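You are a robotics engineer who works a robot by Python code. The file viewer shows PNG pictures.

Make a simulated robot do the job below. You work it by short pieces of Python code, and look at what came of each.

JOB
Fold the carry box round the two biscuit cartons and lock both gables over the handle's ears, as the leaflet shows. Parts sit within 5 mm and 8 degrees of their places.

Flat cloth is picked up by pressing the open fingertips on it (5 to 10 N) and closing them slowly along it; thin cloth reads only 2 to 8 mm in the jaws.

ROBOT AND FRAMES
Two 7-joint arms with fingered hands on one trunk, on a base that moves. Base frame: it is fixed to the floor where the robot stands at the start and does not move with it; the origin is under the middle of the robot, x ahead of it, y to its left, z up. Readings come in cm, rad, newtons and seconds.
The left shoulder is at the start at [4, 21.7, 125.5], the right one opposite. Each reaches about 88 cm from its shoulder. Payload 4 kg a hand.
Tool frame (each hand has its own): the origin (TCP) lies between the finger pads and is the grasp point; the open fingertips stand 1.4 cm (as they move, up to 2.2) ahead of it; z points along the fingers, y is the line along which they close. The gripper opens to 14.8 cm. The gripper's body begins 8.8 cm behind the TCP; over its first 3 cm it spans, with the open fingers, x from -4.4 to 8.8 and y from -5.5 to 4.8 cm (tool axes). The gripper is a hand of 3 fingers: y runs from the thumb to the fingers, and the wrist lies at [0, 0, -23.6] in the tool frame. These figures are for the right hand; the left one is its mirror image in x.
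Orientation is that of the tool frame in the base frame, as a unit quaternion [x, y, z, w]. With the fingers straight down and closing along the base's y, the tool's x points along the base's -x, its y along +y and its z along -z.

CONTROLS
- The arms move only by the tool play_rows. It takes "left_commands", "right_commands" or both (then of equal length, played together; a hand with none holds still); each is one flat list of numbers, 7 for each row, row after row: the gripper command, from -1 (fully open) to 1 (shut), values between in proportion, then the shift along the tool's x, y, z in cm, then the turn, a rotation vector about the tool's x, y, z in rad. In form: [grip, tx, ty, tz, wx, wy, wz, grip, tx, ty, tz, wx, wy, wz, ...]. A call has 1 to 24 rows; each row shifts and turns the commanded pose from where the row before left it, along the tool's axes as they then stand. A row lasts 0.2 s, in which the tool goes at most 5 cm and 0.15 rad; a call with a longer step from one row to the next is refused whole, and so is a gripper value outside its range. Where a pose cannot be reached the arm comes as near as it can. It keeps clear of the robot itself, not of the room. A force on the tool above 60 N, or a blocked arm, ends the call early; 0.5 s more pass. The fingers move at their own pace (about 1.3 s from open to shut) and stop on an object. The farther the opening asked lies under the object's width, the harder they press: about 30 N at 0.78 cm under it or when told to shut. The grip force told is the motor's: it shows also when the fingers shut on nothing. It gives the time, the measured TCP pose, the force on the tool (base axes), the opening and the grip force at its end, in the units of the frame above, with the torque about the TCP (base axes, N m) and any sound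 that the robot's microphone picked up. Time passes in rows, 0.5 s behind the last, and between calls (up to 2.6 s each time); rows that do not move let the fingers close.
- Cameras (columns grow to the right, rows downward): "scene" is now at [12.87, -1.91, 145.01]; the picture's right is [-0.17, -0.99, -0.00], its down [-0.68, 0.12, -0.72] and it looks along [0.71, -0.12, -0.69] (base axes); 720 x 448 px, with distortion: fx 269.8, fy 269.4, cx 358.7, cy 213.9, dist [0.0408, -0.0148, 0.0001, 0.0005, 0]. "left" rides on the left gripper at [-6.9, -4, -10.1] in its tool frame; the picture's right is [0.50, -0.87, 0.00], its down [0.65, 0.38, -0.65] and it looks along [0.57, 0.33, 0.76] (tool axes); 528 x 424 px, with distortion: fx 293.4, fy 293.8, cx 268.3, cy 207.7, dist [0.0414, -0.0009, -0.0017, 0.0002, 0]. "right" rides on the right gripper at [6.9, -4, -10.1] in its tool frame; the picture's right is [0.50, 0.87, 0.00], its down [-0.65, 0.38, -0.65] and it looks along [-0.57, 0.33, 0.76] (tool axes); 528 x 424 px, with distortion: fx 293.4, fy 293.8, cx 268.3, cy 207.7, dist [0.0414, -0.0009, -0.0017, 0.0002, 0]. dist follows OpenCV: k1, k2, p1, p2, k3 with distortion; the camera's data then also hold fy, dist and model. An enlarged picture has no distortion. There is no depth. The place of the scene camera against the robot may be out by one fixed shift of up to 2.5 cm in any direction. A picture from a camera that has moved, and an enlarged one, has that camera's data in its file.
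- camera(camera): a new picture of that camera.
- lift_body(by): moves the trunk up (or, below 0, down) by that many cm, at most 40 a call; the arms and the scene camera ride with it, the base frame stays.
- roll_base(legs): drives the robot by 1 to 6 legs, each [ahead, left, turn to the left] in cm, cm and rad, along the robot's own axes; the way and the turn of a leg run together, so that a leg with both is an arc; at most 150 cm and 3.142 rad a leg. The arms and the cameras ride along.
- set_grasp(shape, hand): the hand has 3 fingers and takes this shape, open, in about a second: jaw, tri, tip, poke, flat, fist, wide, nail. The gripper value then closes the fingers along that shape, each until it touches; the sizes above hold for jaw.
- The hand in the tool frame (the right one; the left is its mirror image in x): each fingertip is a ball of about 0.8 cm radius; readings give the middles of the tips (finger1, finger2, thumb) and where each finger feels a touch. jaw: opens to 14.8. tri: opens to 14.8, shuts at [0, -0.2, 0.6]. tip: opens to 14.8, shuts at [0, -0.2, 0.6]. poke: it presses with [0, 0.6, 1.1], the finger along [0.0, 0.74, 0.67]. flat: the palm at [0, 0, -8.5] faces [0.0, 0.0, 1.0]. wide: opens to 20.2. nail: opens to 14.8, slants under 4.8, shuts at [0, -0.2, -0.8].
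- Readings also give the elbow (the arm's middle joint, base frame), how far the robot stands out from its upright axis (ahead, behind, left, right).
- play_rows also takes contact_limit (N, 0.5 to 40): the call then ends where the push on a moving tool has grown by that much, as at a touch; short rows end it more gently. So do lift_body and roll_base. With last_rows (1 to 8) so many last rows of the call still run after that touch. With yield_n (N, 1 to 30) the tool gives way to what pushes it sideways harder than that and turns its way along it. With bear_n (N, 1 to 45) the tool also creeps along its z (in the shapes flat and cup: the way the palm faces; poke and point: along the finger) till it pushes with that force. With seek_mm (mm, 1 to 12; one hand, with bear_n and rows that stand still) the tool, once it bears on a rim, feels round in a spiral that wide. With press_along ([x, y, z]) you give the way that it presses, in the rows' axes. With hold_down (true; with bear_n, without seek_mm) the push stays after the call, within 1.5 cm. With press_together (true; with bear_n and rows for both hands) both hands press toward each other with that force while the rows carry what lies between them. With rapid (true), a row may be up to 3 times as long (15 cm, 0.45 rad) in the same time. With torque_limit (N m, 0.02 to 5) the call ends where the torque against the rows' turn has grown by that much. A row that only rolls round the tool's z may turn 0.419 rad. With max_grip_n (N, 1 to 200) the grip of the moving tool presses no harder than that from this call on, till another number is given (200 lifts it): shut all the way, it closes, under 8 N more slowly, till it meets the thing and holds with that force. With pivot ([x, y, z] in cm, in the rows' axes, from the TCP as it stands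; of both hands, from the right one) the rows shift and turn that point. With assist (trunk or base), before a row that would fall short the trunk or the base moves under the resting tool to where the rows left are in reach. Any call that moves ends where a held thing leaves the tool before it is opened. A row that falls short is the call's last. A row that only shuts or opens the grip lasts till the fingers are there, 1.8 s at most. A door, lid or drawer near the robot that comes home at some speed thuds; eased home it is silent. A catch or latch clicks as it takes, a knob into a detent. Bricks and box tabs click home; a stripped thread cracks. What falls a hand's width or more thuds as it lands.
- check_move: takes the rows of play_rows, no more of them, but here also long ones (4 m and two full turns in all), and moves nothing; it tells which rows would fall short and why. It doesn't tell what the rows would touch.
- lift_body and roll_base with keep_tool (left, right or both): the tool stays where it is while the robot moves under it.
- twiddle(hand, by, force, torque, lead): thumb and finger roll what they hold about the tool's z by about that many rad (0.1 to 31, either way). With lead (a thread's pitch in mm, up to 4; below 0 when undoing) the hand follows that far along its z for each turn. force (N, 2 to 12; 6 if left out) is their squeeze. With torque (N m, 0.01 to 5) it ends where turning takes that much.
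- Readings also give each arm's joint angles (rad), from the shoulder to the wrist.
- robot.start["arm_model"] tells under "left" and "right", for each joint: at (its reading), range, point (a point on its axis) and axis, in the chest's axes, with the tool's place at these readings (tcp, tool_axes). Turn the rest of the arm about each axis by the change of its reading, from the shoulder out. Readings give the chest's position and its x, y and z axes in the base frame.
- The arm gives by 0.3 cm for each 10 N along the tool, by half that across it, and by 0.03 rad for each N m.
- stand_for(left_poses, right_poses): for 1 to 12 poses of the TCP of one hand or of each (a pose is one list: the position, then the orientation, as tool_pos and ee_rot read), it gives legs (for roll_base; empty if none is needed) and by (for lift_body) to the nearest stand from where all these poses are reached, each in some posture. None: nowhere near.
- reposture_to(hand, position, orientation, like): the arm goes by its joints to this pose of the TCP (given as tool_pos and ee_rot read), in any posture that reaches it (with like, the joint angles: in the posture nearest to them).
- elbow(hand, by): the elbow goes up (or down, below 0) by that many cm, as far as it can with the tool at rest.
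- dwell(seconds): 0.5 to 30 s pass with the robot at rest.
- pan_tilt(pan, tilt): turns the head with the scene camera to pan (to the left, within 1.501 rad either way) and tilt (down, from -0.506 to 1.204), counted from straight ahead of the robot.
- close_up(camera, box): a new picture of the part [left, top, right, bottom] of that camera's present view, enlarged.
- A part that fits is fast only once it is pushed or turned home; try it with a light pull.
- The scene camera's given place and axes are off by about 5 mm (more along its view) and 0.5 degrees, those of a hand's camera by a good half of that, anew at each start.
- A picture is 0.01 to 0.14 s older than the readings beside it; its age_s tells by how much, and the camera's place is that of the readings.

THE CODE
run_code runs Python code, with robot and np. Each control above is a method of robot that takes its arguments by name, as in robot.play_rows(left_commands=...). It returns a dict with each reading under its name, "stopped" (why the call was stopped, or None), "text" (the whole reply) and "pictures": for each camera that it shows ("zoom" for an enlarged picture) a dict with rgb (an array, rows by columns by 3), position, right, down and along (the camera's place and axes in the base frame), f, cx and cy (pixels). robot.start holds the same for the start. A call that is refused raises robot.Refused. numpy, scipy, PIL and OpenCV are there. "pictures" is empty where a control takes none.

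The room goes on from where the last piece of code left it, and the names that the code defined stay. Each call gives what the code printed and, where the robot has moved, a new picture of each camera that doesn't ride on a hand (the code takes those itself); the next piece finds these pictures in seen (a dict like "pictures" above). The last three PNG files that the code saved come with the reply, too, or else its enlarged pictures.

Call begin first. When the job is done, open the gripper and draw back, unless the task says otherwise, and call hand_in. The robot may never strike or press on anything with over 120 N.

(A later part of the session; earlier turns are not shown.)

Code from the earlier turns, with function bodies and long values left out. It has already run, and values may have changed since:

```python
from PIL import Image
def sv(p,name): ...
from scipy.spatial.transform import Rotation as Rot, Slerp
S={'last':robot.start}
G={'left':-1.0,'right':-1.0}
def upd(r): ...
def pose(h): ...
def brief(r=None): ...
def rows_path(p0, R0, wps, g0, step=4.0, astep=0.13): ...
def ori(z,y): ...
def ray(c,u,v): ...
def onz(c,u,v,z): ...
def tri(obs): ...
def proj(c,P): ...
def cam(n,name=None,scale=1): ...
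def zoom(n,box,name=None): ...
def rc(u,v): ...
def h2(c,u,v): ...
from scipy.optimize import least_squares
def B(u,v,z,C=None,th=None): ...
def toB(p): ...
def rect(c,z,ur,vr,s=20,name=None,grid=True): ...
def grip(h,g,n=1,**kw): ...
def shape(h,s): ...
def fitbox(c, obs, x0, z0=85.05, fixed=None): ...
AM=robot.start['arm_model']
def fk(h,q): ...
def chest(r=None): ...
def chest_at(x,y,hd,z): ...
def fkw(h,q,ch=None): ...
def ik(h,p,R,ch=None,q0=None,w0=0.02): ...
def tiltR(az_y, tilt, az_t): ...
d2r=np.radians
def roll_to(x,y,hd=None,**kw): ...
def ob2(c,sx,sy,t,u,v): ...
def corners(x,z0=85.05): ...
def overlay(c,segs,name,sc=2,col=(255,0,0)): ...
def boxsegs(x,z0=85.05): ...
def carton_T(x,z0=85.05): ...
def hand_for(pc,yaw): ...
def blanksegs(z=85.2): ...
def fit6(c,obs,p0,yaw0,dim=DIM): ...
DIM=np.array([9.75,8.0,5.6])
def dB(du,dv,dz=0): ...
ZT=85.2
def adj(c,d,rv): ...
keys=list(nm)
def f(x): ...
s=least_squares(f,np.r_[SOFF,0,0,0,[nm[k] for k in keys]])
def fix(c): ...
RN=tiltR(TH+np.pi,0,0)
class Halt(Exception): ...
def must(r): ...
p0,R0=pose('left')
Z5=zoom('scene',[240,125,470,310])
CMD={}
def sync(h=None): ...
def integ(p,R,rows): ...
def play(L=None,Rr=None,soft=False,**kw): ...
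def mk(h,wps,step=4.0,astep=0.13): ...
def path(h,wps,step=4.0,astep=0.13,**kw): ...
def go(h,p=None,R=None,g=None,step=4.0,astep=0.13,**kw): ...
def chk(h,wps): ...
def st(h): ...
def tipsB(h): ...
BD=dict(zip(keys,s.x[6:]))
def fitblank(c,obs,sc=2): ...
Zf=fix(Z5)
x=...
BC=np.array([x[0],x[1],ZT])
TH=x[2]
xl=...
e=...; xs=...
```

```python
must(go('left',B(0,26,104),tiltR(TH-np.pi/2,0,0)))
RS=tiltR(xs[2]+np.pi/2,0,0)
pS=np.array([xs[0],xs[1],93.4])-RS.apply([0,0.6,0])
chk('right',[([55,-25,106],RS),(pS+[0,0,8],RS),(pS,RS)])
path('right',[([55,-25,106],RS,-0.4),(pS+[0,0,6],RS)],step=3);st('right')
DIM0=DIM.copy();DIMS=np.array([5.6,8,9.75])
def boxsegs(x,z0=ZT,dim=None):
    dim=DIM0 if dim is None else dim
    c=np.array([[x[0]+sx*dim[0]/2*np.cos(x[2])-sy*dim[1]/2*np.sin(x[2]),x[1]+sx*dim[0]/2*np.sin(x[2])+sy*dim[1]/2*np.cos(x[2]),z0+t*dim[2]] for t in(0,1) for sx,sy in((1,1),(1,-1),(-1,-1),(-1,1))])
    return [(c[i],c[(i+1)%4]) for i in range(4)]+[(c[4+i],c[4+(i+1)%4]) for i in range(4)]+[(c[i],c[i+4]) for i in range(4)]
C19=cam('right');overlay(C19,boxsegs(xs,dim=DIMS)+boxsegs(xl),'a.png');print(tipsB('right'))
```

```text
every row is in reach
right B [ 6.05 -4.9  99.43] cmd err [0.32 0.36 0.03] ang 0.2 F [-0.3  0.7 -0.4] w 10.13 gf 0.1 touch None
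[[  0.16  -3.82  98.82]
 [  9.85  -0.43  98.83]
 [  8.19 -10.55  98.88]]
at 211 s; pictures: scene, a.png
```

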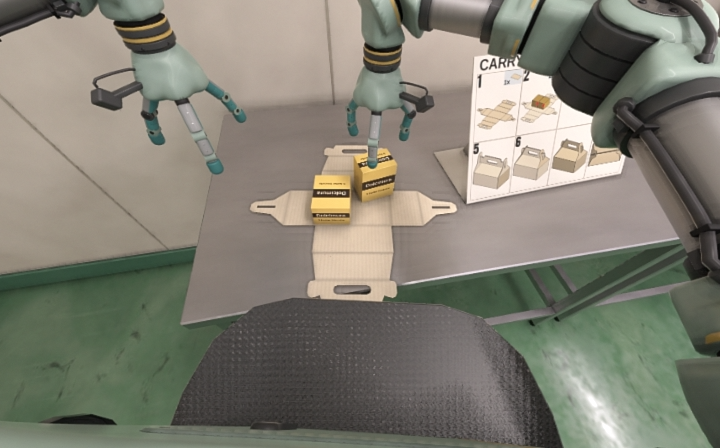

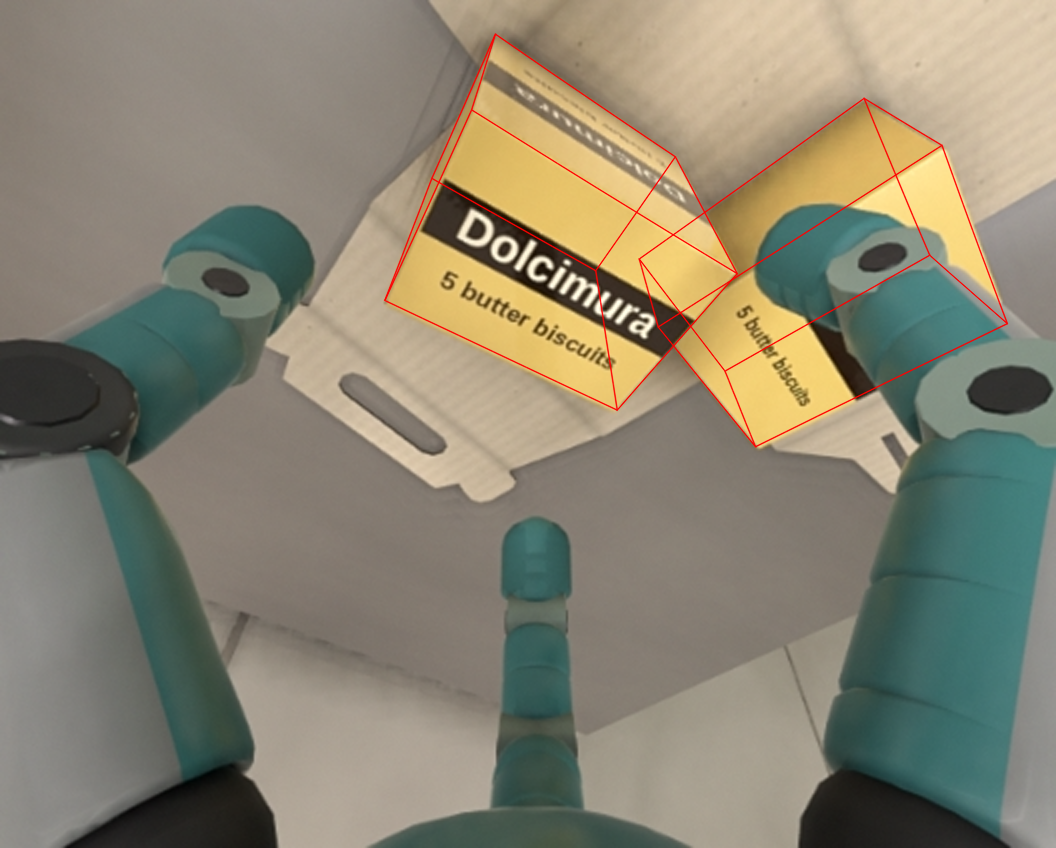

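```python
upd(robot.dwell(seconds=1));st('right');sync('right')
go('right',pS,RS,step=1.5,contact_limit=3);st('right')
grip('right',1,3,max_grip_n=10);st('right')
go('right',pS+[0,0,1.5],step=0.75);st('right')
YAW2=TH+d2r(30)
RS2=tiltR(YAW2+np.pi/2,0,0);c2=B(-0.5,-11.5,0)
pS2=np.array([c2[0],c2[1],93.4])-RS2.apply([0,0.6,0])
go('right',pS2+[0,0,1.2],RS2,step=1.5,astep=0.04)
go('right',pS2+[0,0,-0.4],step=0.25,contact_limit=2.5,soft=True);st('right')
grip('right',-0.4,3)
go('right',CMD['right'][0]+[0,0,7],step=2);st('right')
C20=cam('right','a.png',2)
```

```text
right B [ 5.96 -5.12 99.36] cmd err [ 0.23  0.14 -0.04] ang 0.2 F [0.   0.09 0.16] w 10.13 gf 0.0 touch None
right B [ 5.73 -5.21 93.57] cmd err [0.   0.05 0.17] ang 0.4 F [-0.5  0.2  0.8] w 10.13 gf 0.1 touch None
right B [ 5.73 -5.22 93.55] cmd err [0.   0.04 0.15] ang 0.4 F [-0.07 -0.04 -0.09] w 6.33 gf 10.0 touch [[3.0, 1.98, 0.65], [-2.8, 1.91, 0.65], [-0.01, -3.35, 0.63]]
right B [ 5.6  -5.2  95.01] cmd err [-0.13  0.06  0.11] ang 0.4 F [ 0.   0.2 -0.2] w 6.33 gf 10.3 touch [[3.03, 2.01, 0.62], [-2.77, 1.9, 0.62], [-0.03, -3.45, 0.62]]
STOP stopped in row 7 (right hand): the force on the tool changed by as much as was asked; the commanded pose now l
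right B [ -0.35 -12.09  93.46] cmd err [0. 0. 0.] ang 0.0 F [-0.1 -0.5  0. ] w 6.38 gf 9.6 touch [[3.02, 2.0, 0.62], [-2.79, 1.96, 0.58], [0.02, -3.31, 0.48]]
right B [ -0.13 -12.16 100.46] cmd err [ 0.22 -0.07  0.  ] ang 0.1 F [ 0.3  0.8 -0.2] w 10.19 gf 0.0 touch None
at 226 s; pictures: scene, a.png
```

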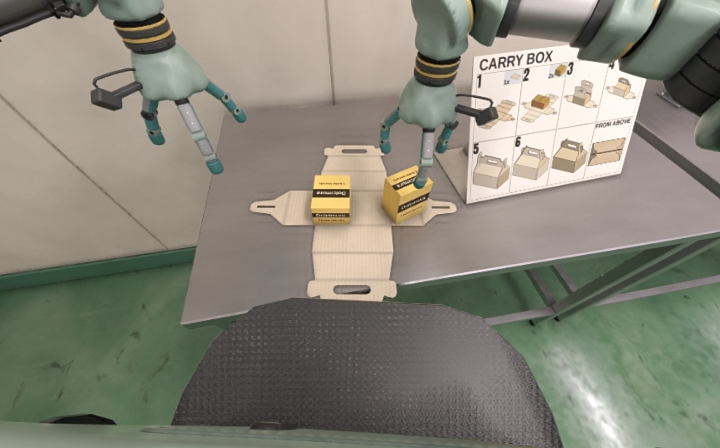

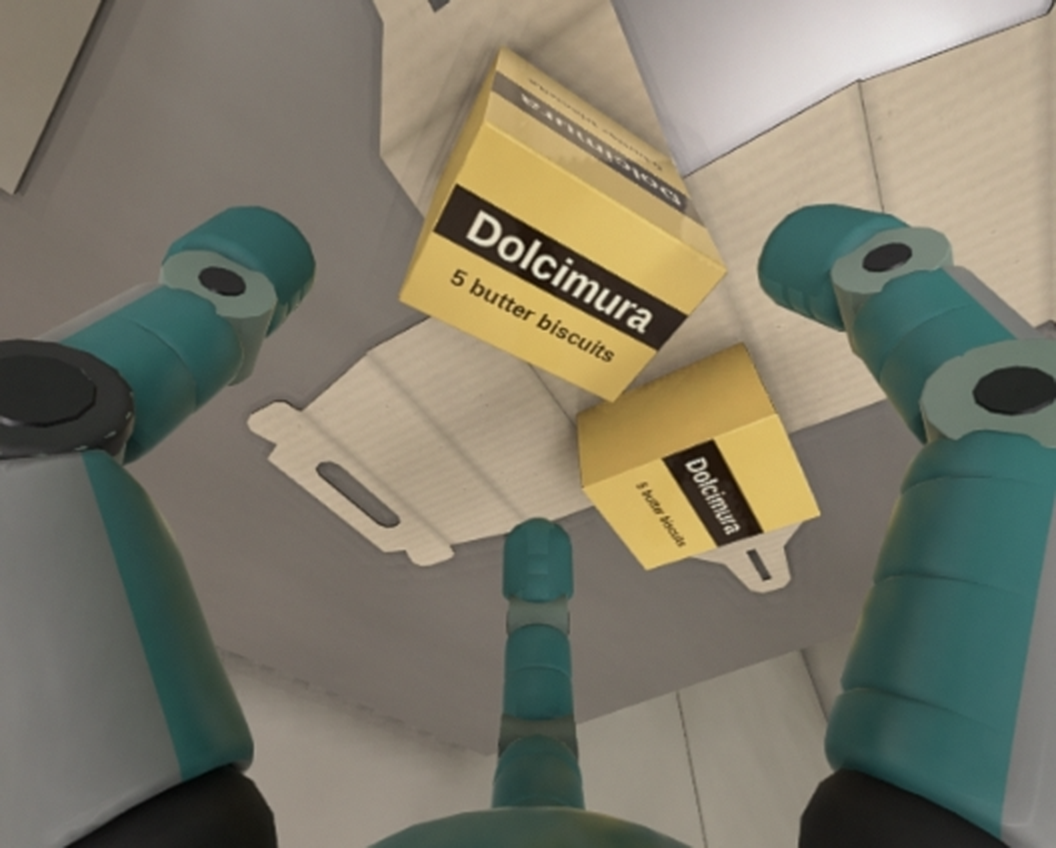

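```python
xs2,e=fitbox(None,[ob2(C20,*a) for a in[(-1,-1,0,503,47),(-1,-1,1,484,123),(-1,1,1,726,270),(1,1,1,612,402),(1,-1,1,399,298)]],np.r_[c2[:2],YAW2],z0=ZT,fixed=DIMS);print(toB([xs2[0],xs2[1],0]),np.degrees(xs2[2]-TH),e)
yw=xs2[2];d=np.array([np.cos(yw),np.sin(yw),0]);up=np.array([0,0,1.]);lat=np.cross(up,d)
pt=d2r(18);RG=ori(d*np.cos(pt)-up*np.sin(pt),-d*np.sin(pt)-up*np.cos(pt))
com=np.array([xs2[0],xs2[1],ZT+4.87])
pG=com+1.15*d+5.55*up-RG.apply([0,-4.9,0.6]);print(toB(pG))
pre=pG-RG.apply([0,0,8])
Rq=Rot.from_rotvec(lat*np.pi/2)
HP=RG.inv().apply(com-pG)
def handc(cm,R): return np.array(cm)-R.apply(HP),R
RF=Rot.from_euler('z',TH-yw)*Rq*RG
W=[(pre+[0,0,10],RG),(pre,RG),(pG,RG),(pG+[0,0,5],RG),handc(com+[0,0,6],Rot.from_rotvec(lat*np.pi/4)*RG),handc(com+[0,0,5],Rq*RG),handc(B(0,-8,94),RF),handc(B(0,-8,88),RF)]
chk('right',W)
q=S['last']['right_joint angles']
for p,R in W:
    q,e=ik('right',p,R,q0=q);print(q,round(e,2),fkw('right',q)[2][3],fkw('right',q)[2][5])
```

```text
[ -0.72 -11.3    0.  ] 29.344703536619434 2.149427074712918
[ -1.54 -11.76  91.15]
right hand would fall short: row 3, 4, 5, 6, 7, 8 (row 3: joint 4, 5 at its end (1 is at the shoulder); short by 1.4 cm and 0.279 rad; another posture of the arm reaches the last pose; with assist the robot looks for a place from which the rows are in reach)
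[ 0.26  0.32  0.04  2.48 -2.75  1.67 -0.55] 4.54 [ 26.88 -43.53  85.51] [ 41.36 -40.66 109.24]
[-0.1   0.14  0.05  2.48 -2.83  1.39 -0.73] 0.95 [ 15.97 -35.07  81.93] [ 37.13 -37.16 100.06]
[ 0.03  0.09 -0.08  2.23 -2.83  1.22 -0.73] 1.56 [ 20.89 -33.92  81.92] [ 44.38 -35.07  97.01]
[ 0.16  0.28 -0.17  2.3  -2.83  1.26 -0.48] 2.45 [ 24.01 -40.9   83.86] [ 44.91 -36.45 101.85]
[ 1.15  0.51 -0.99  2.07 -2.83  2.13  0.01] 0.0 [ 44.77 -51.1  106.13] [ 56.11 -28.76 118.49]
[ 1.51  0.17 -1.43  1.18 -2.54  2.53 -0.53] 0.0 [ 52.58 -40.   116.21] [ 73.81 -21.97 118.41]
[ 1.41  0.13 -1.24  1.08 -2.64  2.56 -0.11] 0.0 [ 52.65 -38.58 113.1 ] [ 75.47 -23.01 117.34]
[ 1.29  0.12 -1.22  1.05 -2.68  2.45 -0.08] 0.0 [ 51.98 -37.97 109.07] [ 75.47 -23.01 111.34]
at 226 s; pictures: scene
```

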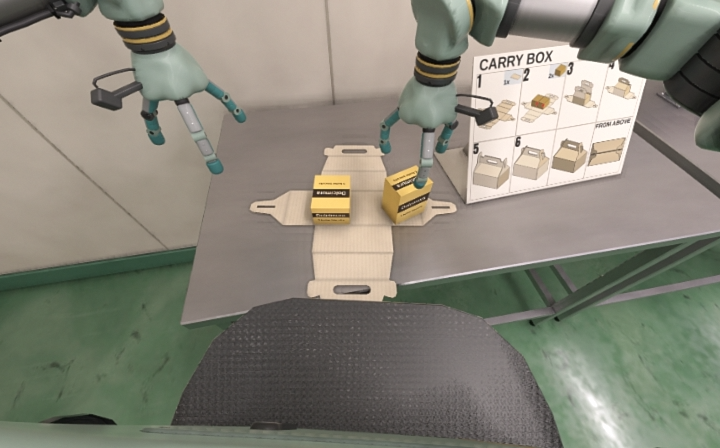

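```python
def simpath(h,W,ch,q0=None,start=None,verbose=True):
    q=np.array(S['last'][h+'_joint angles'] if q0 is None else q0);lo,hi=np.array(AM[h]['range']).T
    p0,R0=start or W[0];out=[]
    for p,R in W:
        n=max(1,int(np.ceil(max(np.linalg.norm(p-p0)/4,(R0.inv()*R).magnitude()/0.2))));rv=(R0.inv()*R).as_rotvec();em=0
        for i in range(1,n+1):
            q,e=ik(h,p0+(p-p0)*i/n,R0*Rot.from_rotvec(rv*i/n),ch,q);em=max(em,e)
        p0,R0=p,R;out.append(round(em,1))
        if verbose: print('   ',q,round(em,1),'elb',fkw(h,q,ch)[2][3])
    return out
for x,y,z in[(17.7,-8,130),(8,-8,125),(3,-8,120),(3,-12,125)]:
    print(x,y,z);simpath('right',W,chest_at(x,y,-0.187,z),start=(pose('right')[0]+[x-17.7,0,0],pose('right')[1]))
```

```text
17.7 -8 130
    [-0.13  0.09  0.06  2.45 -2.83  1.36 -0.8 ] 6.1 elb [ 15.01 -32.93  93.69]
    [-0.27  0.04  0.06  2.18 -2.62  1.02 -1.  ] 0.0 elb [ 10.64 -30.22  94.11]
    [-0.1  -0.05 -0.01  1.95 -2.67  0.95 -1.03] 0.0 elb [ 17.21 -28.08  93.53]
    [-0.06 -0.05 -0.01  2.1  -2.82  1.12 -0.93] 0.0 elb [ 18.59 -28.2   93.54]
    [ 1.49  0.58 -1.87  2.   -2.54  1.2   0.75] 2.7 elb [ 45.4  -53.16 126.89]
    [ 1.55  0.11 -1.99  1.1  -1.82  1.79 -0.18] 0.0 elb [ 53.04 -37.88 128.21]
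    [ 1.47  0.1  -1.89  0.96 -1.78  1.77  0.22] 0.0 elb [ 52.97 -37.26 125.8 ]
    [ 1.36  0.04 -1.9   0.82 -1.79  1.7   0.18] 0.0 elb [ 52.58 -35.27 121.67]
8 -8 125
    [ 0.26  0.4  -0.24  2.24 -2.83  1.22 -0.34] 4.5 elb [ 16.73 -45.23  93.15]
    [ 0.06  0.15 -0.12  2.07 -2.82  1.07 -0.67] 1.1 elb [ 11.72 -35.97  89.24]
    [ 0.2   0.05 -0.17  1.79 -2.81  0.94 -0.71] 0.0 elb [ 17.57 -33.16  90.01]
    [ 0.27  0.15 -0.24  1.89 -2.83  1.02 -0.57] 0.8 elb [ 19.2  -36.83  91.07]
    [ 1.47  0.48 -1.63  1.63 -2.32  1.28  0.34] 1.7 elb [ 38.1  -49.88 121.63]
    [ 1.49 -0.23 -1.91  0.19 -2.02  2.09 -0.86] 1.6 elb [ 43.87 -25.5  121.58]
    [ 1.46 -0.2  -1.66  0.19 -2.1   2.03 -0.32] 2.6 elb [ 43.9  -26.19 121.15]
    [ 1.36 -0.2  -1.62  0.19 -2.11  1.88 -0.25] 3.2 elb [ 43.4  -26.22 117.93]
3 -8 120
    [ 0.61  0.59 -0.55  2.13 -2.83  1.16  0.03] 2.7 elb [ 18.99 -52.15  96.11]
    [ 0.27  0.27 -0.25  2.   -2.83  1.08 -0.46] 1.2 elb [ 13.27 -41.02  86.9 ]
    [ 0.41  0.17 -0.33  1.71 -2.83  0.93 -0.46] 0.5 elb [ 18.61 -38.15  88.21]
    [ 0.54  0.31 -0.48  1.78 -2.83  0.97 -0.23] 0.9 elb [ 20.89 -43.4   91.4 ]
    [ 1.42  0.37 -1.37  1.39 -2.37  1.5   0.02] 0.5 elb [ 34.87 -46.69 115.68]
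    [ 1.56 -0.22 -1.65  0.19 -2.26  2.08 -0.86] 4.6 elb [ 39.07 -25.76 119.67]
    [ 1.52 -0.2  -1.38  0.19 -2.36  2.02 -0.32] 5.6 elb [ 39.13 -26.43 119.16]
    [ 1.43 -0.2  -1.35  0.19 -2.36  1.89 -0.26] 5.9 elb [ 38.9  -26.44 115.96]
3 -12 125
    [ 0.42  0.36 -0.4   2.06 -2.83  1.12 -0.26] 4.4 elb [ 16.8  -48.55  94.71]
    [ 0.16  0.03 -0.14  1.91 -2.83  1.03 -0.75] 2.0 elb [ 11.36 -36.14  89.61]
    [ 0.32 -0.06 -0.19  1.6  -2.83  0.87 -0.75] 0.6 elb [ 17.14 -33.91  91.47]
    [ 0.39  0.08 -0.32  1.69 -2.83  0.92 -0.54] 1.3 elb [ 18.8  -38.85  92.63]
    [ 1.32  0.28 -1.35  1.36 -2.49  1.47  0.08] 1.7 elb [ 35.57 -47.63 116.89]
    [ 1.47 -0.27 -1.55  0.19 -2.32  1.97 -0.74] 5.1 elb [ 38.66 -27.79 122.02]
    [ 1.44 -0.25 -1.32  0.19 -2.38  1.9  -0.21] 6.1 elb [ 38.72 -28.48 121.5 ]
    [ 1.35 -0.25 -1.3   0.19 -2.38  1.76 -0.15] 6.7 elb [ 38.27 -28.52 118.35]
at 226 s; pictures: none, as the robot has not moved
```

```python
rng=np.random.default_rng(0)
def allik(h,p,R,ch,n=40):
    lo,hi=np.array(AM[h]['range']).T;sol=[]
    for i in range(n):
        q,e=ik(h,p,R,ch,rng.uniform(lo+.3,hi-.3),w0=0.003)
        if e<0.05: sol.append(q)
    return sol
def margin(h,q):
    lo,hi=np.array(AM[h]['range']).T;return float(np.minimum(q-lo,hi-q).min())
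ch=chest_at(12,-8,-0.187,122)
for q in sorted(allik('right',pG,RG,ch,50),key=lambda q:fkw('right',q,ch)[2][3][2]):
    print(q,round(margin('right',q),2),fkw('right',q,ch)[2][3])
```

```text
[ 0.12 -0.01 -0.08  2.    0.86 -1.15  2.97] 0.03 [ 19.19 -30.62  86.28]
[ 0.12 -0.04 -0.05  2.    0.88 -1.18  2.94] 0.06 [ 19.32 -29.58  86.3 ]
[ 0.13 -0.22  0.12  2.    0.94 -1.33  2.77] 0.18 [ 20.52 -23.79  87.09]
[ 0.18  0.26 -0.35  2.    0.69 -0.95 -2.97] 0.03 [ 19.25 -39.95  87.75]
[ 0.19  0.28 -0.37  2.    0.68 -0.93 -2.95] 0.06 [ 19.33 -40.55  87.95]
[ 0.19  0.28 -0.37  2.    0.68 -0.93 -2.95] 0.06 [ 19.33 -40.56  87.95]
[ 0.2   0.3  -0.39  2.    0.66 -0.92 -2.91] 0.09 [ 19.44 -41.23  88.19]
[ 0.16 -0.37  0.27  2.    0.98 -1.46  2.64] 0.03 [ 22.2  -19.12  88.7 ]
[ 0.16 -0.37  0.27  2.    0.98 -1.46  2.64] 0.03 [ 22.2  -19.12  88.7 ]
[ 0.16 -0.37  0.27  2.    0.98 -1.46  2.64] 0.03 [ 22.2  -19.12  88.7 ]
[ 0.39  0.57 -0.78  2.    0.34 -0.78 -2.36] 0.51 [ 22.37 -50.05  93.53]
[ 0.55  0.67 -1.03  2.    0.15 -0.77 -2.02] 0.51 [ 24.81 -53.42  97.39]
[ 0.62  0.7  -1.13  2.    2.83  0.78  0.83] 0.03 [ 25.74 -54.29  98.79]
[ 0.7   0.72 -1.24  2.    0.03 -0.79 -1.77] 0.51 [ 26.86 -55.14 100.46]
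[ 0.77  0.74 -1.34  2.   -0.02 -0.81 -1.65] 0.51 [ 27.88 -55.73 101.95]
[ 0.83  0.75 -1.43  2.    2.65  0.83  1.15] 0.21 [ 28.74 -56.11 103.18]
[ 0.88  0.75 -1.5   2.    2.61  0.84  1.21] 0.25 [ 29.46 -56.34 104.2 ]
[ 1.19  0.72 -1.91  2.   -0.21 -0.97 -1.07] 0.51 [ 33.91 -56.42 110.33]
[ 1.2   0.72 -1.94  2.   -0.21 -0.98 -1.04] 0.51 [ 34.22 -56.34 110.75]
[ 1.25  0.7  -2.    2.    2.39  1.01  1.62] 0.48 [ 34.92 -56.11 111.67]
[ 1.26  0.7  -2.02  2.    2.38  1.02  1.64] 0.49 [ 35.19 -56.01 112.02]
[ 1.3   0.68 -2.08  2.   -0.23 -1.04 -0.9 ] 0.48 [ 35.9  -55.7  112.97]
[ 1.32  0.67 -2.11  2.    2.34  1.06  1.7 ] 0.46 [ 36.23 -55.54 113.39]
[ 1.43  0.61 -2.27  2.    2.29  1.14  1.82] 0.29 [ 38.29 -54.22 116.02]
at 226 s; pictures: none, as the robot has not moved
```

```python
for x,y,z in[(12,-8,122),(14,-8,126),(17.7,-8,126)]:
    print(x,y,z);simpath('right',W,chest_at(x,y,-0.187,z),q0=[0.88,0.75,-1.5,2.3,-0.1,-0.9,-1.5])
print(robot.check_move(right_commands=[-1,0,0,0,0,0,0])['text'])
```

```text
12 -8 122
    [ 1.09  0.98 -1.48  2.45  0.29 -1.11 -1.52] 0.0 elb [ 26.29 -61.8  111.9 ]
    [ 0.84  0.93 -1.51  2.26 -0.11 -0.94 -1.45] 0.0 elb [ 24.32 -60.32 106.27]
    [ 0.9   0.75 -1.52  2.   -0.1  -0.85 -1.47] 0.0 elb [ 29.67 -56.41 104.5 ]
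    [ 1.01  0.78 -1.52  2.11  0.08 -0.93 -1.5 ] 0.0 elb [ 30.71 -57.46 107.48]
    [ 1.62  0.54 -1.77  1.83  1.56 -1.25 -1.94] 0.0 elb [ 40.97 -51.75 123.3 ]
    [ 1.59 -0.03 -1.86  0.67  2.59 -2.13 -2.28] 0.0 elb [ 48.19 -32.51 122.14]
    [ 1.54 -0.14 -1.88  0.36  2.72 -2.13 -1.95] 0.0 elb [ 48.22 -28.57 120.21]
    [ 1.42 -0.21 -1.9   0.19  2.63 -2.04 -2.11] 0.3 elb [ 47.59 -25.98 116.07]
14 -8 126
    [ 0.94  0.99 -1.49  2.45  0.11 -1.08 -1.49] 0.0 elb [ 26.23 -61.7  113.19]
    [ 0.72  0.93 -1.51  2.21 -0.29 -0.9  -1.39] 0.0 elb [ 24.34 -59.85 108.08]
    [ 0.79  0.75 -1.51  1.96 -0.26 -0.82 -1.4 ] 0.0 elb [ 29.74 -55.96 106.14]
    [ 0.9   0.79 -1.53  2.09 -0.08 -0.91 -1.46] 0.0 elb [ 30.81 -57.23 108.91]
    [ 1.54  0.56 -1.79  1.89  1.43 -1.23 -1.87] 0.0 elb [ 42.47 -52.38 124.58]
    [ 1.55  0.04 -1.87  0.85  2.5  -2.   -2.24] 0.0 elb [ 49.88 -35.06 124.51]
    [ 1.52 -0.02 -1.91  0.67  2.62 -1.93 -1.91] 0.0 elb [ 50.05 -32.97 123.36]
    [ 1.4  -0.09 -1.92  0.48  2.54 -1.87 -2.04] 0.0 elb [ 49.59 -30.3  119.01]
17.7 -8 126
    [ 0.82  1.06 -1.45  2.48 -0.04 -0.98 -1.5 ] 1.6 elb [ 26.6  -62.58 112.6 ]
    [ 0.62  0.98 -1.49  2.3  -0.34 -0.95 -1.39] 0.0 elb [ 25.28 -60.45 107.67]
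    [ 0.71  0.8  -1.49  2.07 -0.28 -0.88 -1.42] 0.0 elb [ 30.83 -56.85 105.4 ]
    [ 0.81  0.83 -1.49  2.2  -0.1  -0.98 -1.47] 0.0 elb [ 31.95 -58.04 107.89]
    [ 1.46  0.62 -1.69  2.04  1.41 -1.38 -1.76] 0.0 elb [ 44.66 -53.95 122.38]
    [ 1.56  0.15 -1.84  1.14  2.45 -1.96 -2.09] 0.0 elb [ 52.77 -39.14 125.02]
    [ 1.55  0.12 -1.88  1.02  2.53 -1.82 -1.76] 0.0 elb [ 53.02 -38.04 124.52]
    [ 1.43  0.08 -1.89  0.93  2.43 -1.75 -1.85] 0.0 elb [ 52.87 -36.75 120.39]
every row is in reach
right fingertips at the last pose, as now bent (base frame): [[60.4, -25.1, 99.8], [70.0, -21.3, 99.8], [68.5, -31.5, 99.8]]
at 226 s; pictures: scene
```

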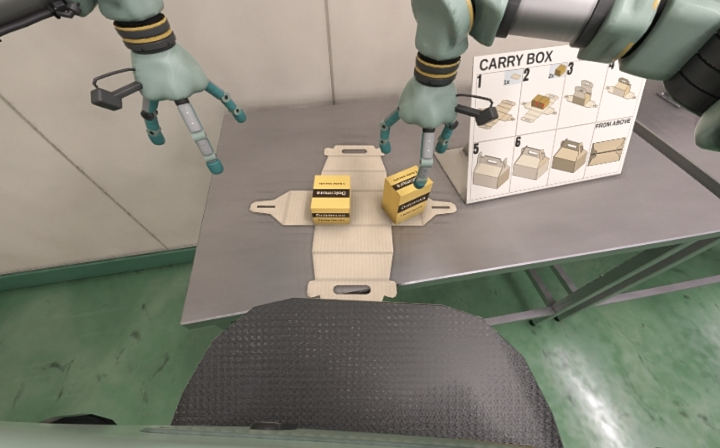

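```python
def lift(by,**kw):
    r=upd(robot.lift_body(by=by,**kw));sync();return r
_roll=roll_to
def roll_to(*a,**k):
    r=_roll(*a,**k);sync();return r
def repost(h,p,R,like=None):
    a=dict(hand=h,position=[float(v) for v in p],orientation=[float(v) for v in R.as_quat()])
    if like is not None: a['like']=[float(v) for v in like]
    r=upd(robot.reposture_to(**a));upd(robot.dwell(seconds=0.5));sync(h);print(r['stopped'],S['last'][h+'_joint angles']);return r
go('right',[58,-28,108],step=3)
lift(8);roll_to(14,-8)
go('right',[50,-32,118],step=3)
Rm=Rot.from_rotvec(lat*0.6)*RG
q,e=ik('right',np.array([54,-32,114.]),Rm,q0=[1.2,0.9,-1.5,2.3,0.8,-1.1,-1.6]);print(q,e)
repost('right',[54,-32,114],Rm,q);st('right')
chk('right',W)
```

```text
[13.94, -7.99, -0.189] None
[ 1.75  1.01 -1.51  2.45  1.69 -1.46 -1.75] 4.133719448458715e-05
None [1.772, 1.009, -1.513, 2.471, 1.696, -1.47, -1.724]
right B [-11.47 -20.01 114.06] cmd err [0. 0. 0.] ang 0.0 F [ 0.24 -0.07 -0.17] w 10.19 gf 0.1 touch None
right hand would fall short: row 1, 2 (row 1: joint 4 at its end (1 is at the shoulder); short by 9.8 cm and 0.506 rad; another posture of the arm reaches the last pose; with assist the robot looks for a place from which the rows are in reach)
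at 238 s; pictures: scene
```

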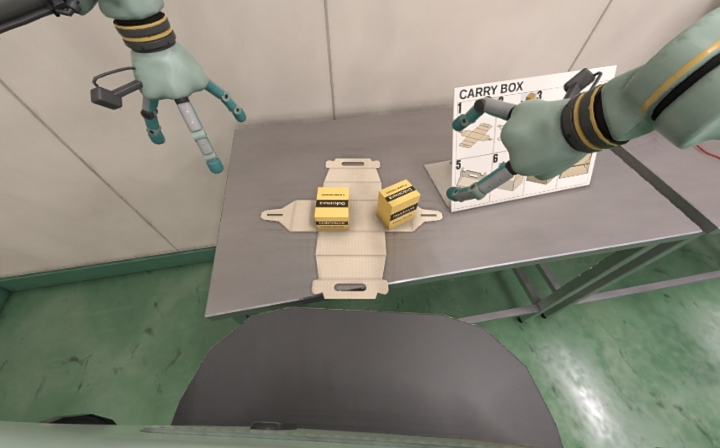

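```python
W0=[(pre+[-1,-1,6],Rm),(pre,RG)]
if chk('right',W0+W[2:]):
    path('right',[(pre+[-1,-1,6],Rm,-0.7),(pre,RG)],step=2,astep=0.08);st('right');print(tipsB('right'),S['last']['right_joint angles'])
    C21=cam('right');overlay(C21,boxsegs(xs2,dim=DIMS)+boxsegs(xl),'a.png')
```

```text
every row is in reach
right B [ -8.35 -15.65  93.47] cmd err [-0.18 -0.16 -0.15] ang 0.1 F [0.5 0.3 0.1] w 12.41 gf 0.1 touch None
[[ -5.72 -21.22  89.9 ]
 [-11.76 -10.62  90.  ]
 [ -5.93 -14.26 100.01]] [0.668, 0.934, -1.463, 2.241, -0.274, -0.906, -1.433]
at 242 s; pictures: scene, a.png
```

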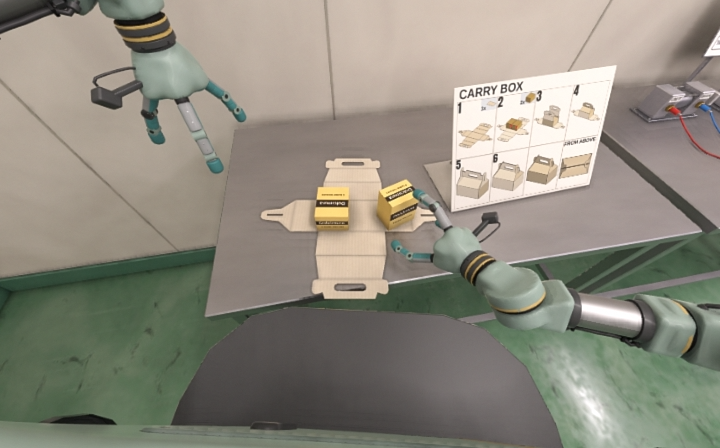

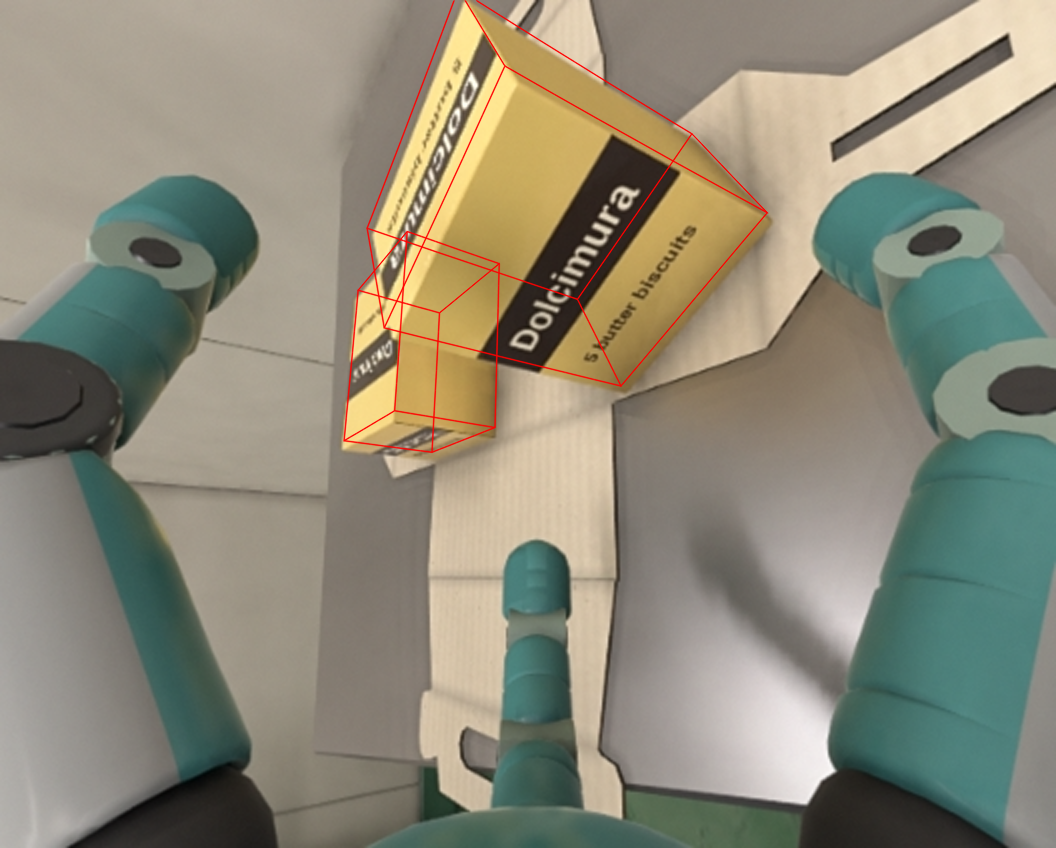

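```python
go('right',pG,RG,step=1.2,contact_limit=2.5);st('right');print(tipsB('right'))
grip('right',1,3,max_grip_n=12);st('right');print(tipsB('right'))
cam('right','a.png',2);zoom('scene',[340,160,480,270],'b.png');
```

```text
right B [ -1.66 -11.69  90.93] cmd err [-0.12  0.07 -0.22] ang 0.1 F [ 1.2  0.1 -0.2] w 12.41 gf 0.2 touch None
[[  0.97 -17.26  87.36]
 [ -5.07  -6.66  87.46]
 [  0.75 -10.3   97.47]]
right B [ -1.65 -11.68  90.97] cmd err [-0.11  0.08 -0.18] ang 0.2 F [ 0.12 -0.14  0.21] w 8.21 gf 12.3 touch [[4.17, 2.48, 0.67], [-3.92, 2.41, 0.57], [0.01, -4.23, 0.65]]
[[  0.44 -15.82  88.37]
 [ -3.95  -7.96  88.62]
 [  0.13 -10.72  95.3 ]]
at 249 s; pictures: scene, a.png, b.png
```

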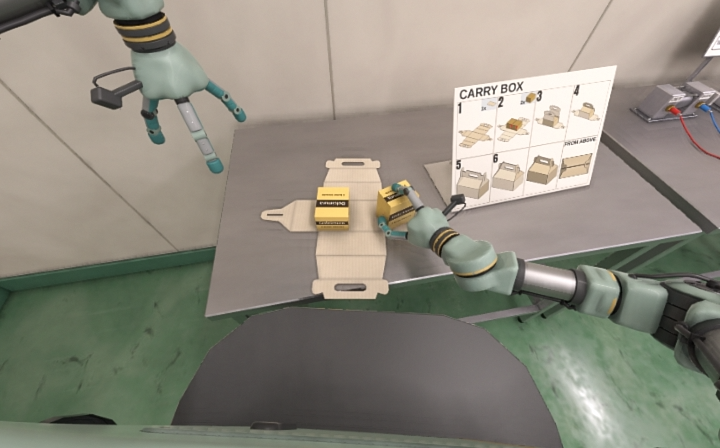

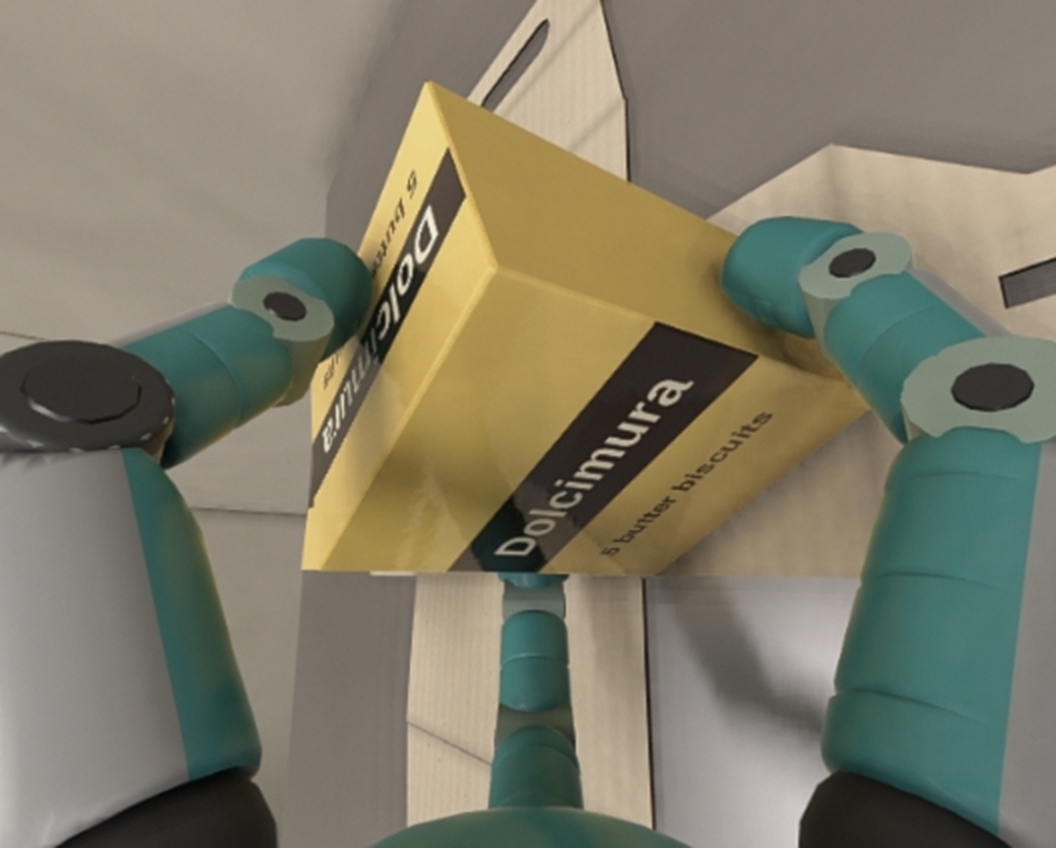

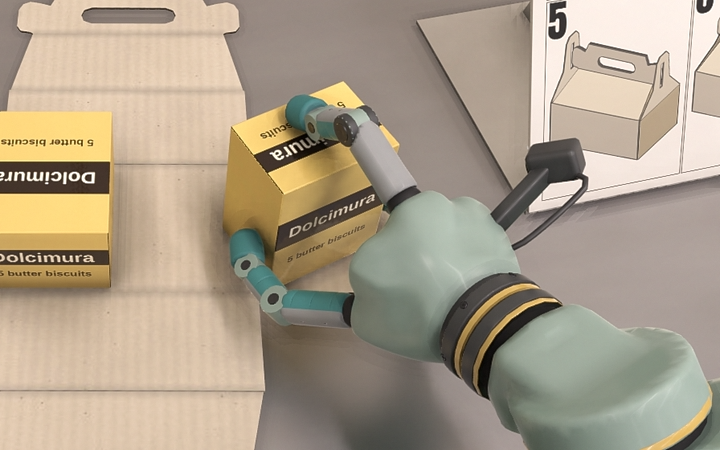

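```python
HP=RG.inv().apply(com-np.array([0,0,0.15])-pose('right')[0])
Rh=Rot.from_euler('z',(TH-yw)/2)*Rot.from_rotvec(lat*np.pi/4)*RG
W2=[(pG+[0,0,4],RG),handc(B(0,-9,96),Rh),handc(B(0,-7.5,94),RF),handc(B(0,-7.5,89.5),RF)]
if chk('right',W2):
    path('right',W2[:1],step=1)
    path('right',W2[1:],step=1.5,astep=0.07);st('right');print(tipsB('right'),S['last']['right_joint angles'])
    C22=cam('right','a.png',2);Z6=zoom('scene',[290,160,450,260],'b.png')
```

```text
every row is in reach
right B [ 1.02 -7.36 90.43] cmd err [-0.03  0.01 -0.06] ang 0.2 F [ 0.6 -0.3 -0.6] w 8.02 gf 11.9 touch [[4.15, 2.57, 0.65], [-3.74, 2.42, 0.56], [0.0, -3.86, 0.76]]
[[ -1.65 -11.96  90.68]
 [ -1.41  -2.98  90.57]
 [  5.13  -7.39  88.52]] [1.361, -0.024, -1.593, 0.653, 2.313, -2.018, -1.838]
at 258 s; pictures: scene, a.png, b.png
```

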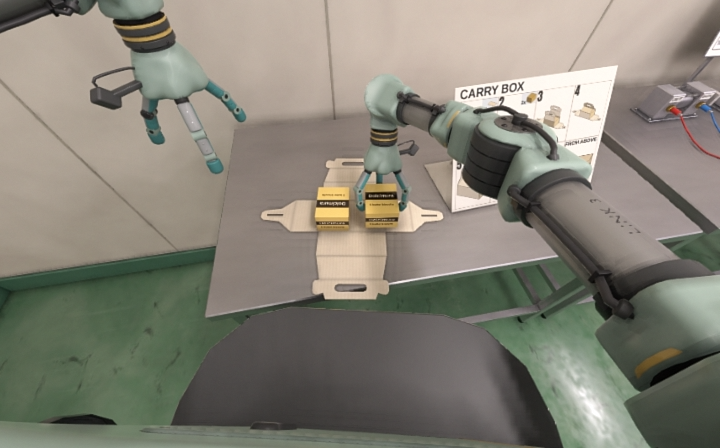

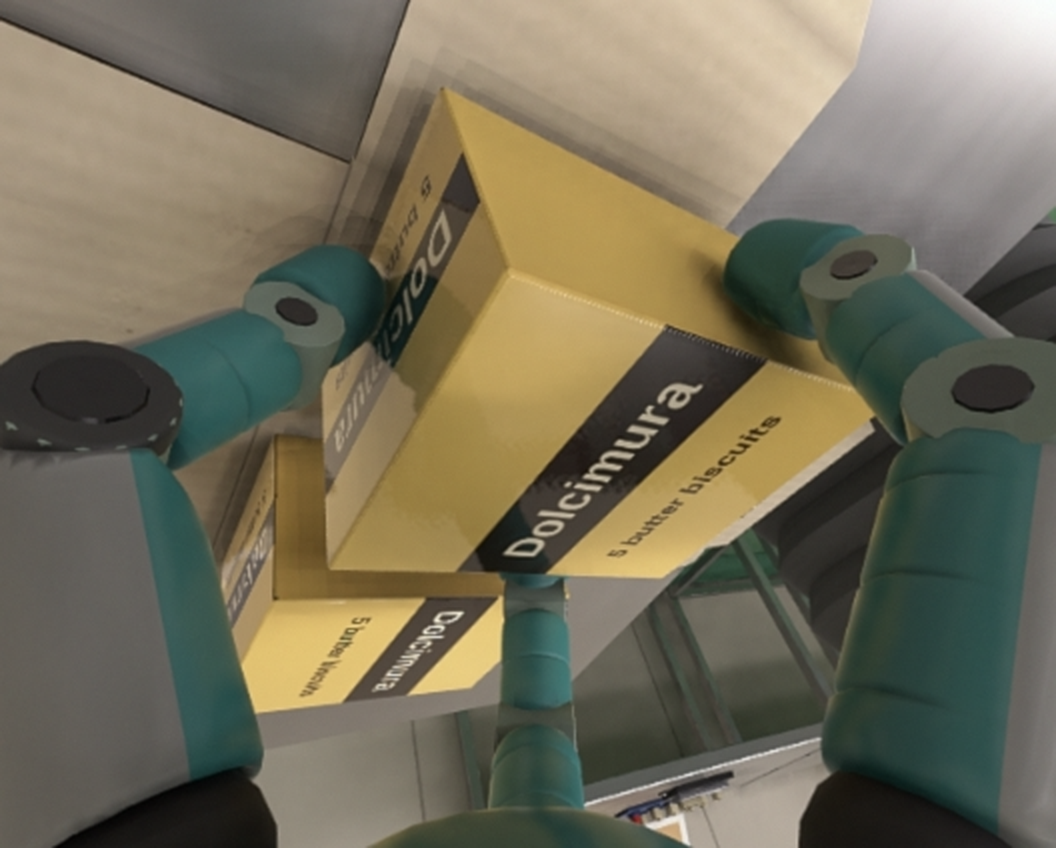

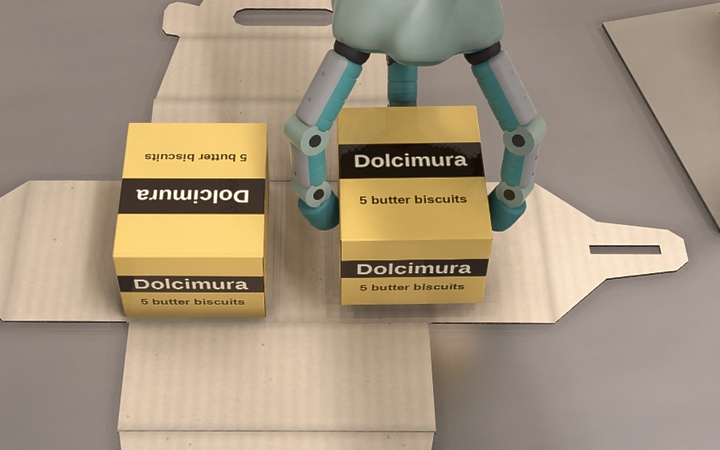

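```python
ob_=[ob2(C22,1,-1,0,445,87),ob2(C22,1,-1,1,510,268),ob2(C22,1,1,1,331,568),ob2(C22,-1,1,1,665,577),ob2(C22,-1,-1,1,885,400)]
pc,Rc,e=fit6(C22,ob_[:4],B(0,-7.5,86.7),TH,DIM0);p0,R0=pose('right')
print(toB(pc),(Rot.from_euler('z',-TH)*Rc).as_euler('xyz',degrees=True),e)
HP=R0.inv().apply(pc-p0);HR=R0.inv()*Rc
Z6f=fix(Z6);overlay(Z6f,boxsegs(xl)+blanksegs()+[(pc+Rc.apply(a),pc+Rc.apply(b)) for a,b in boxsegs([0,0,0],z0=0)],'a.png')
```

```text
[-0.95 -7.27 87.09] [-1.37  1.04  0.93] 0.17026604466218487
at 258 s; pictures: a.png
```

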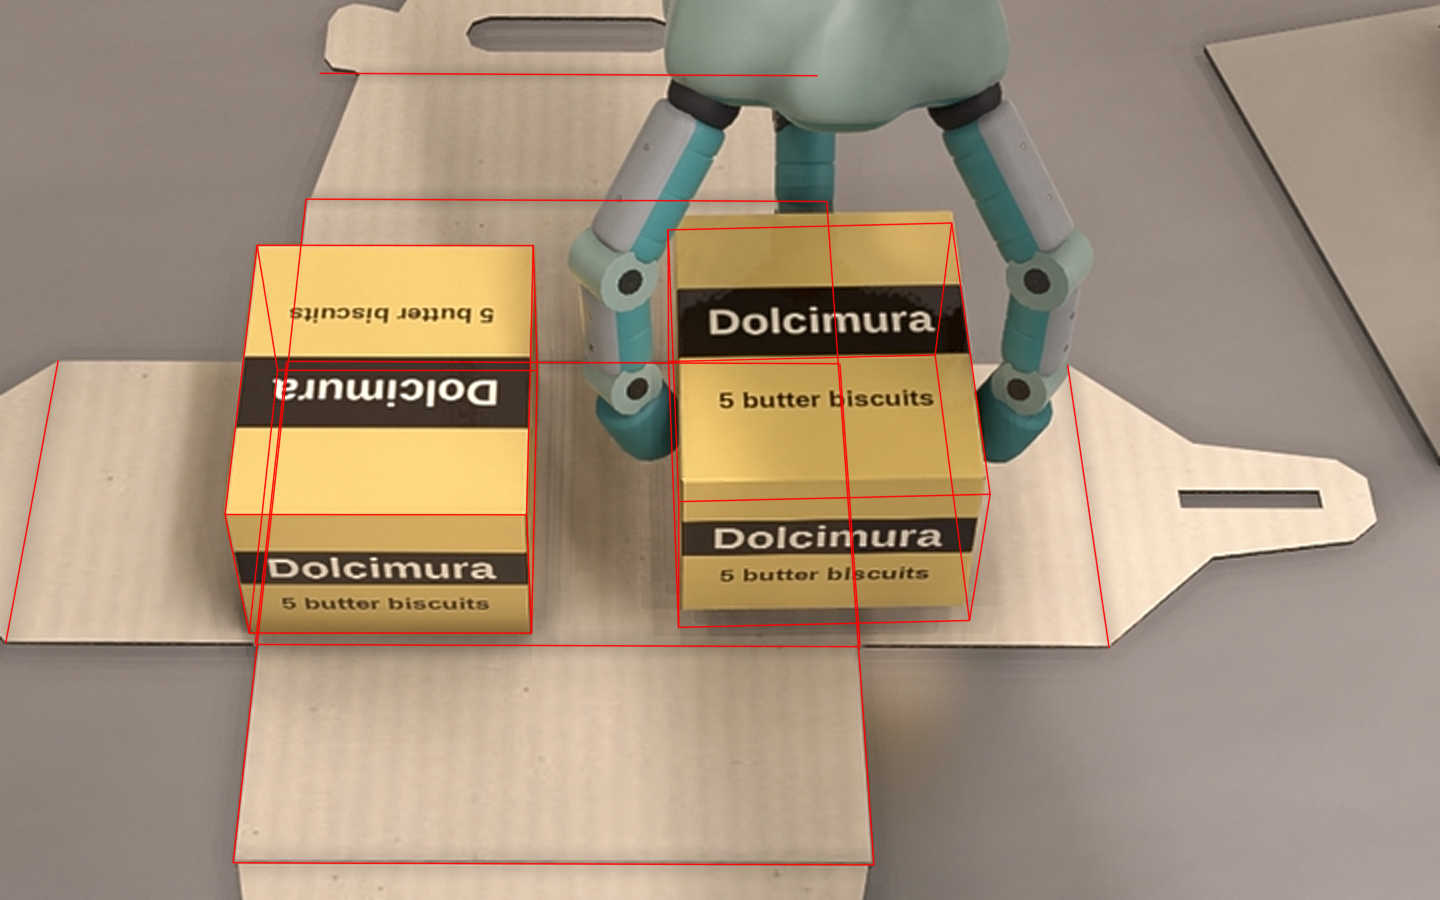

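```python
p0=CMD['right'][0]
go('right',p0+dB(0.3,0,-1.0),step=0.5,contact_limit=2.5)
go('right',p0+dB(0.3,0,-2.4),step=0.2,contact_limit=2.5,soft=True);st('right');print(tipsB('right'))
grip('right',-0.5,3);st('right');print(tipsB('right'))
go('right',CMD['right'][0]+dB(0.5,0,6),step=1.2,contact_limit=3)
go('right',B(-2,-12,104),tiltR(TH+np.pi,0,0),step=3)
Z7=zoom('scene',[250,150,455,305]);Image.fromarray(Z7['rgb']).resize((1440,900),Image.LANCZOS).save('a.png')
```

```text
STOP stopped in row 6 (right hand): the force on the tool changed by as much as was asked; the commanded pose now l
right B [ 1.37 -7.3  88.95] cmd err [0. 0. 0.] ang 0.0 F [-0.6 -0.7  1. ] w 8.02 gf 12.1 touch [[4.16, 2.62, 0.72], [-3.77, 2.54, 0.62], [0.06, -3.78, 0.66]]
[[ -1.3  -11.91  89.19]
 [ -1.32  -2.96  89.27]
 [  5.47  -7.32  87.17]]
right B [ 1.17 -7.34 88.82] cmd err [-0.2  -0.04 -0.13] ang 0.1 F [ 0.05 -0.04  0.45] w 11.11 gf 0.2 touch None
[[ -1.96 -12.85  89.22]
 [ -2.1   -1.83  89.25]
 [  6.95  -7.31  86.32]]
at 267 s; pictures: scene, a.png
```

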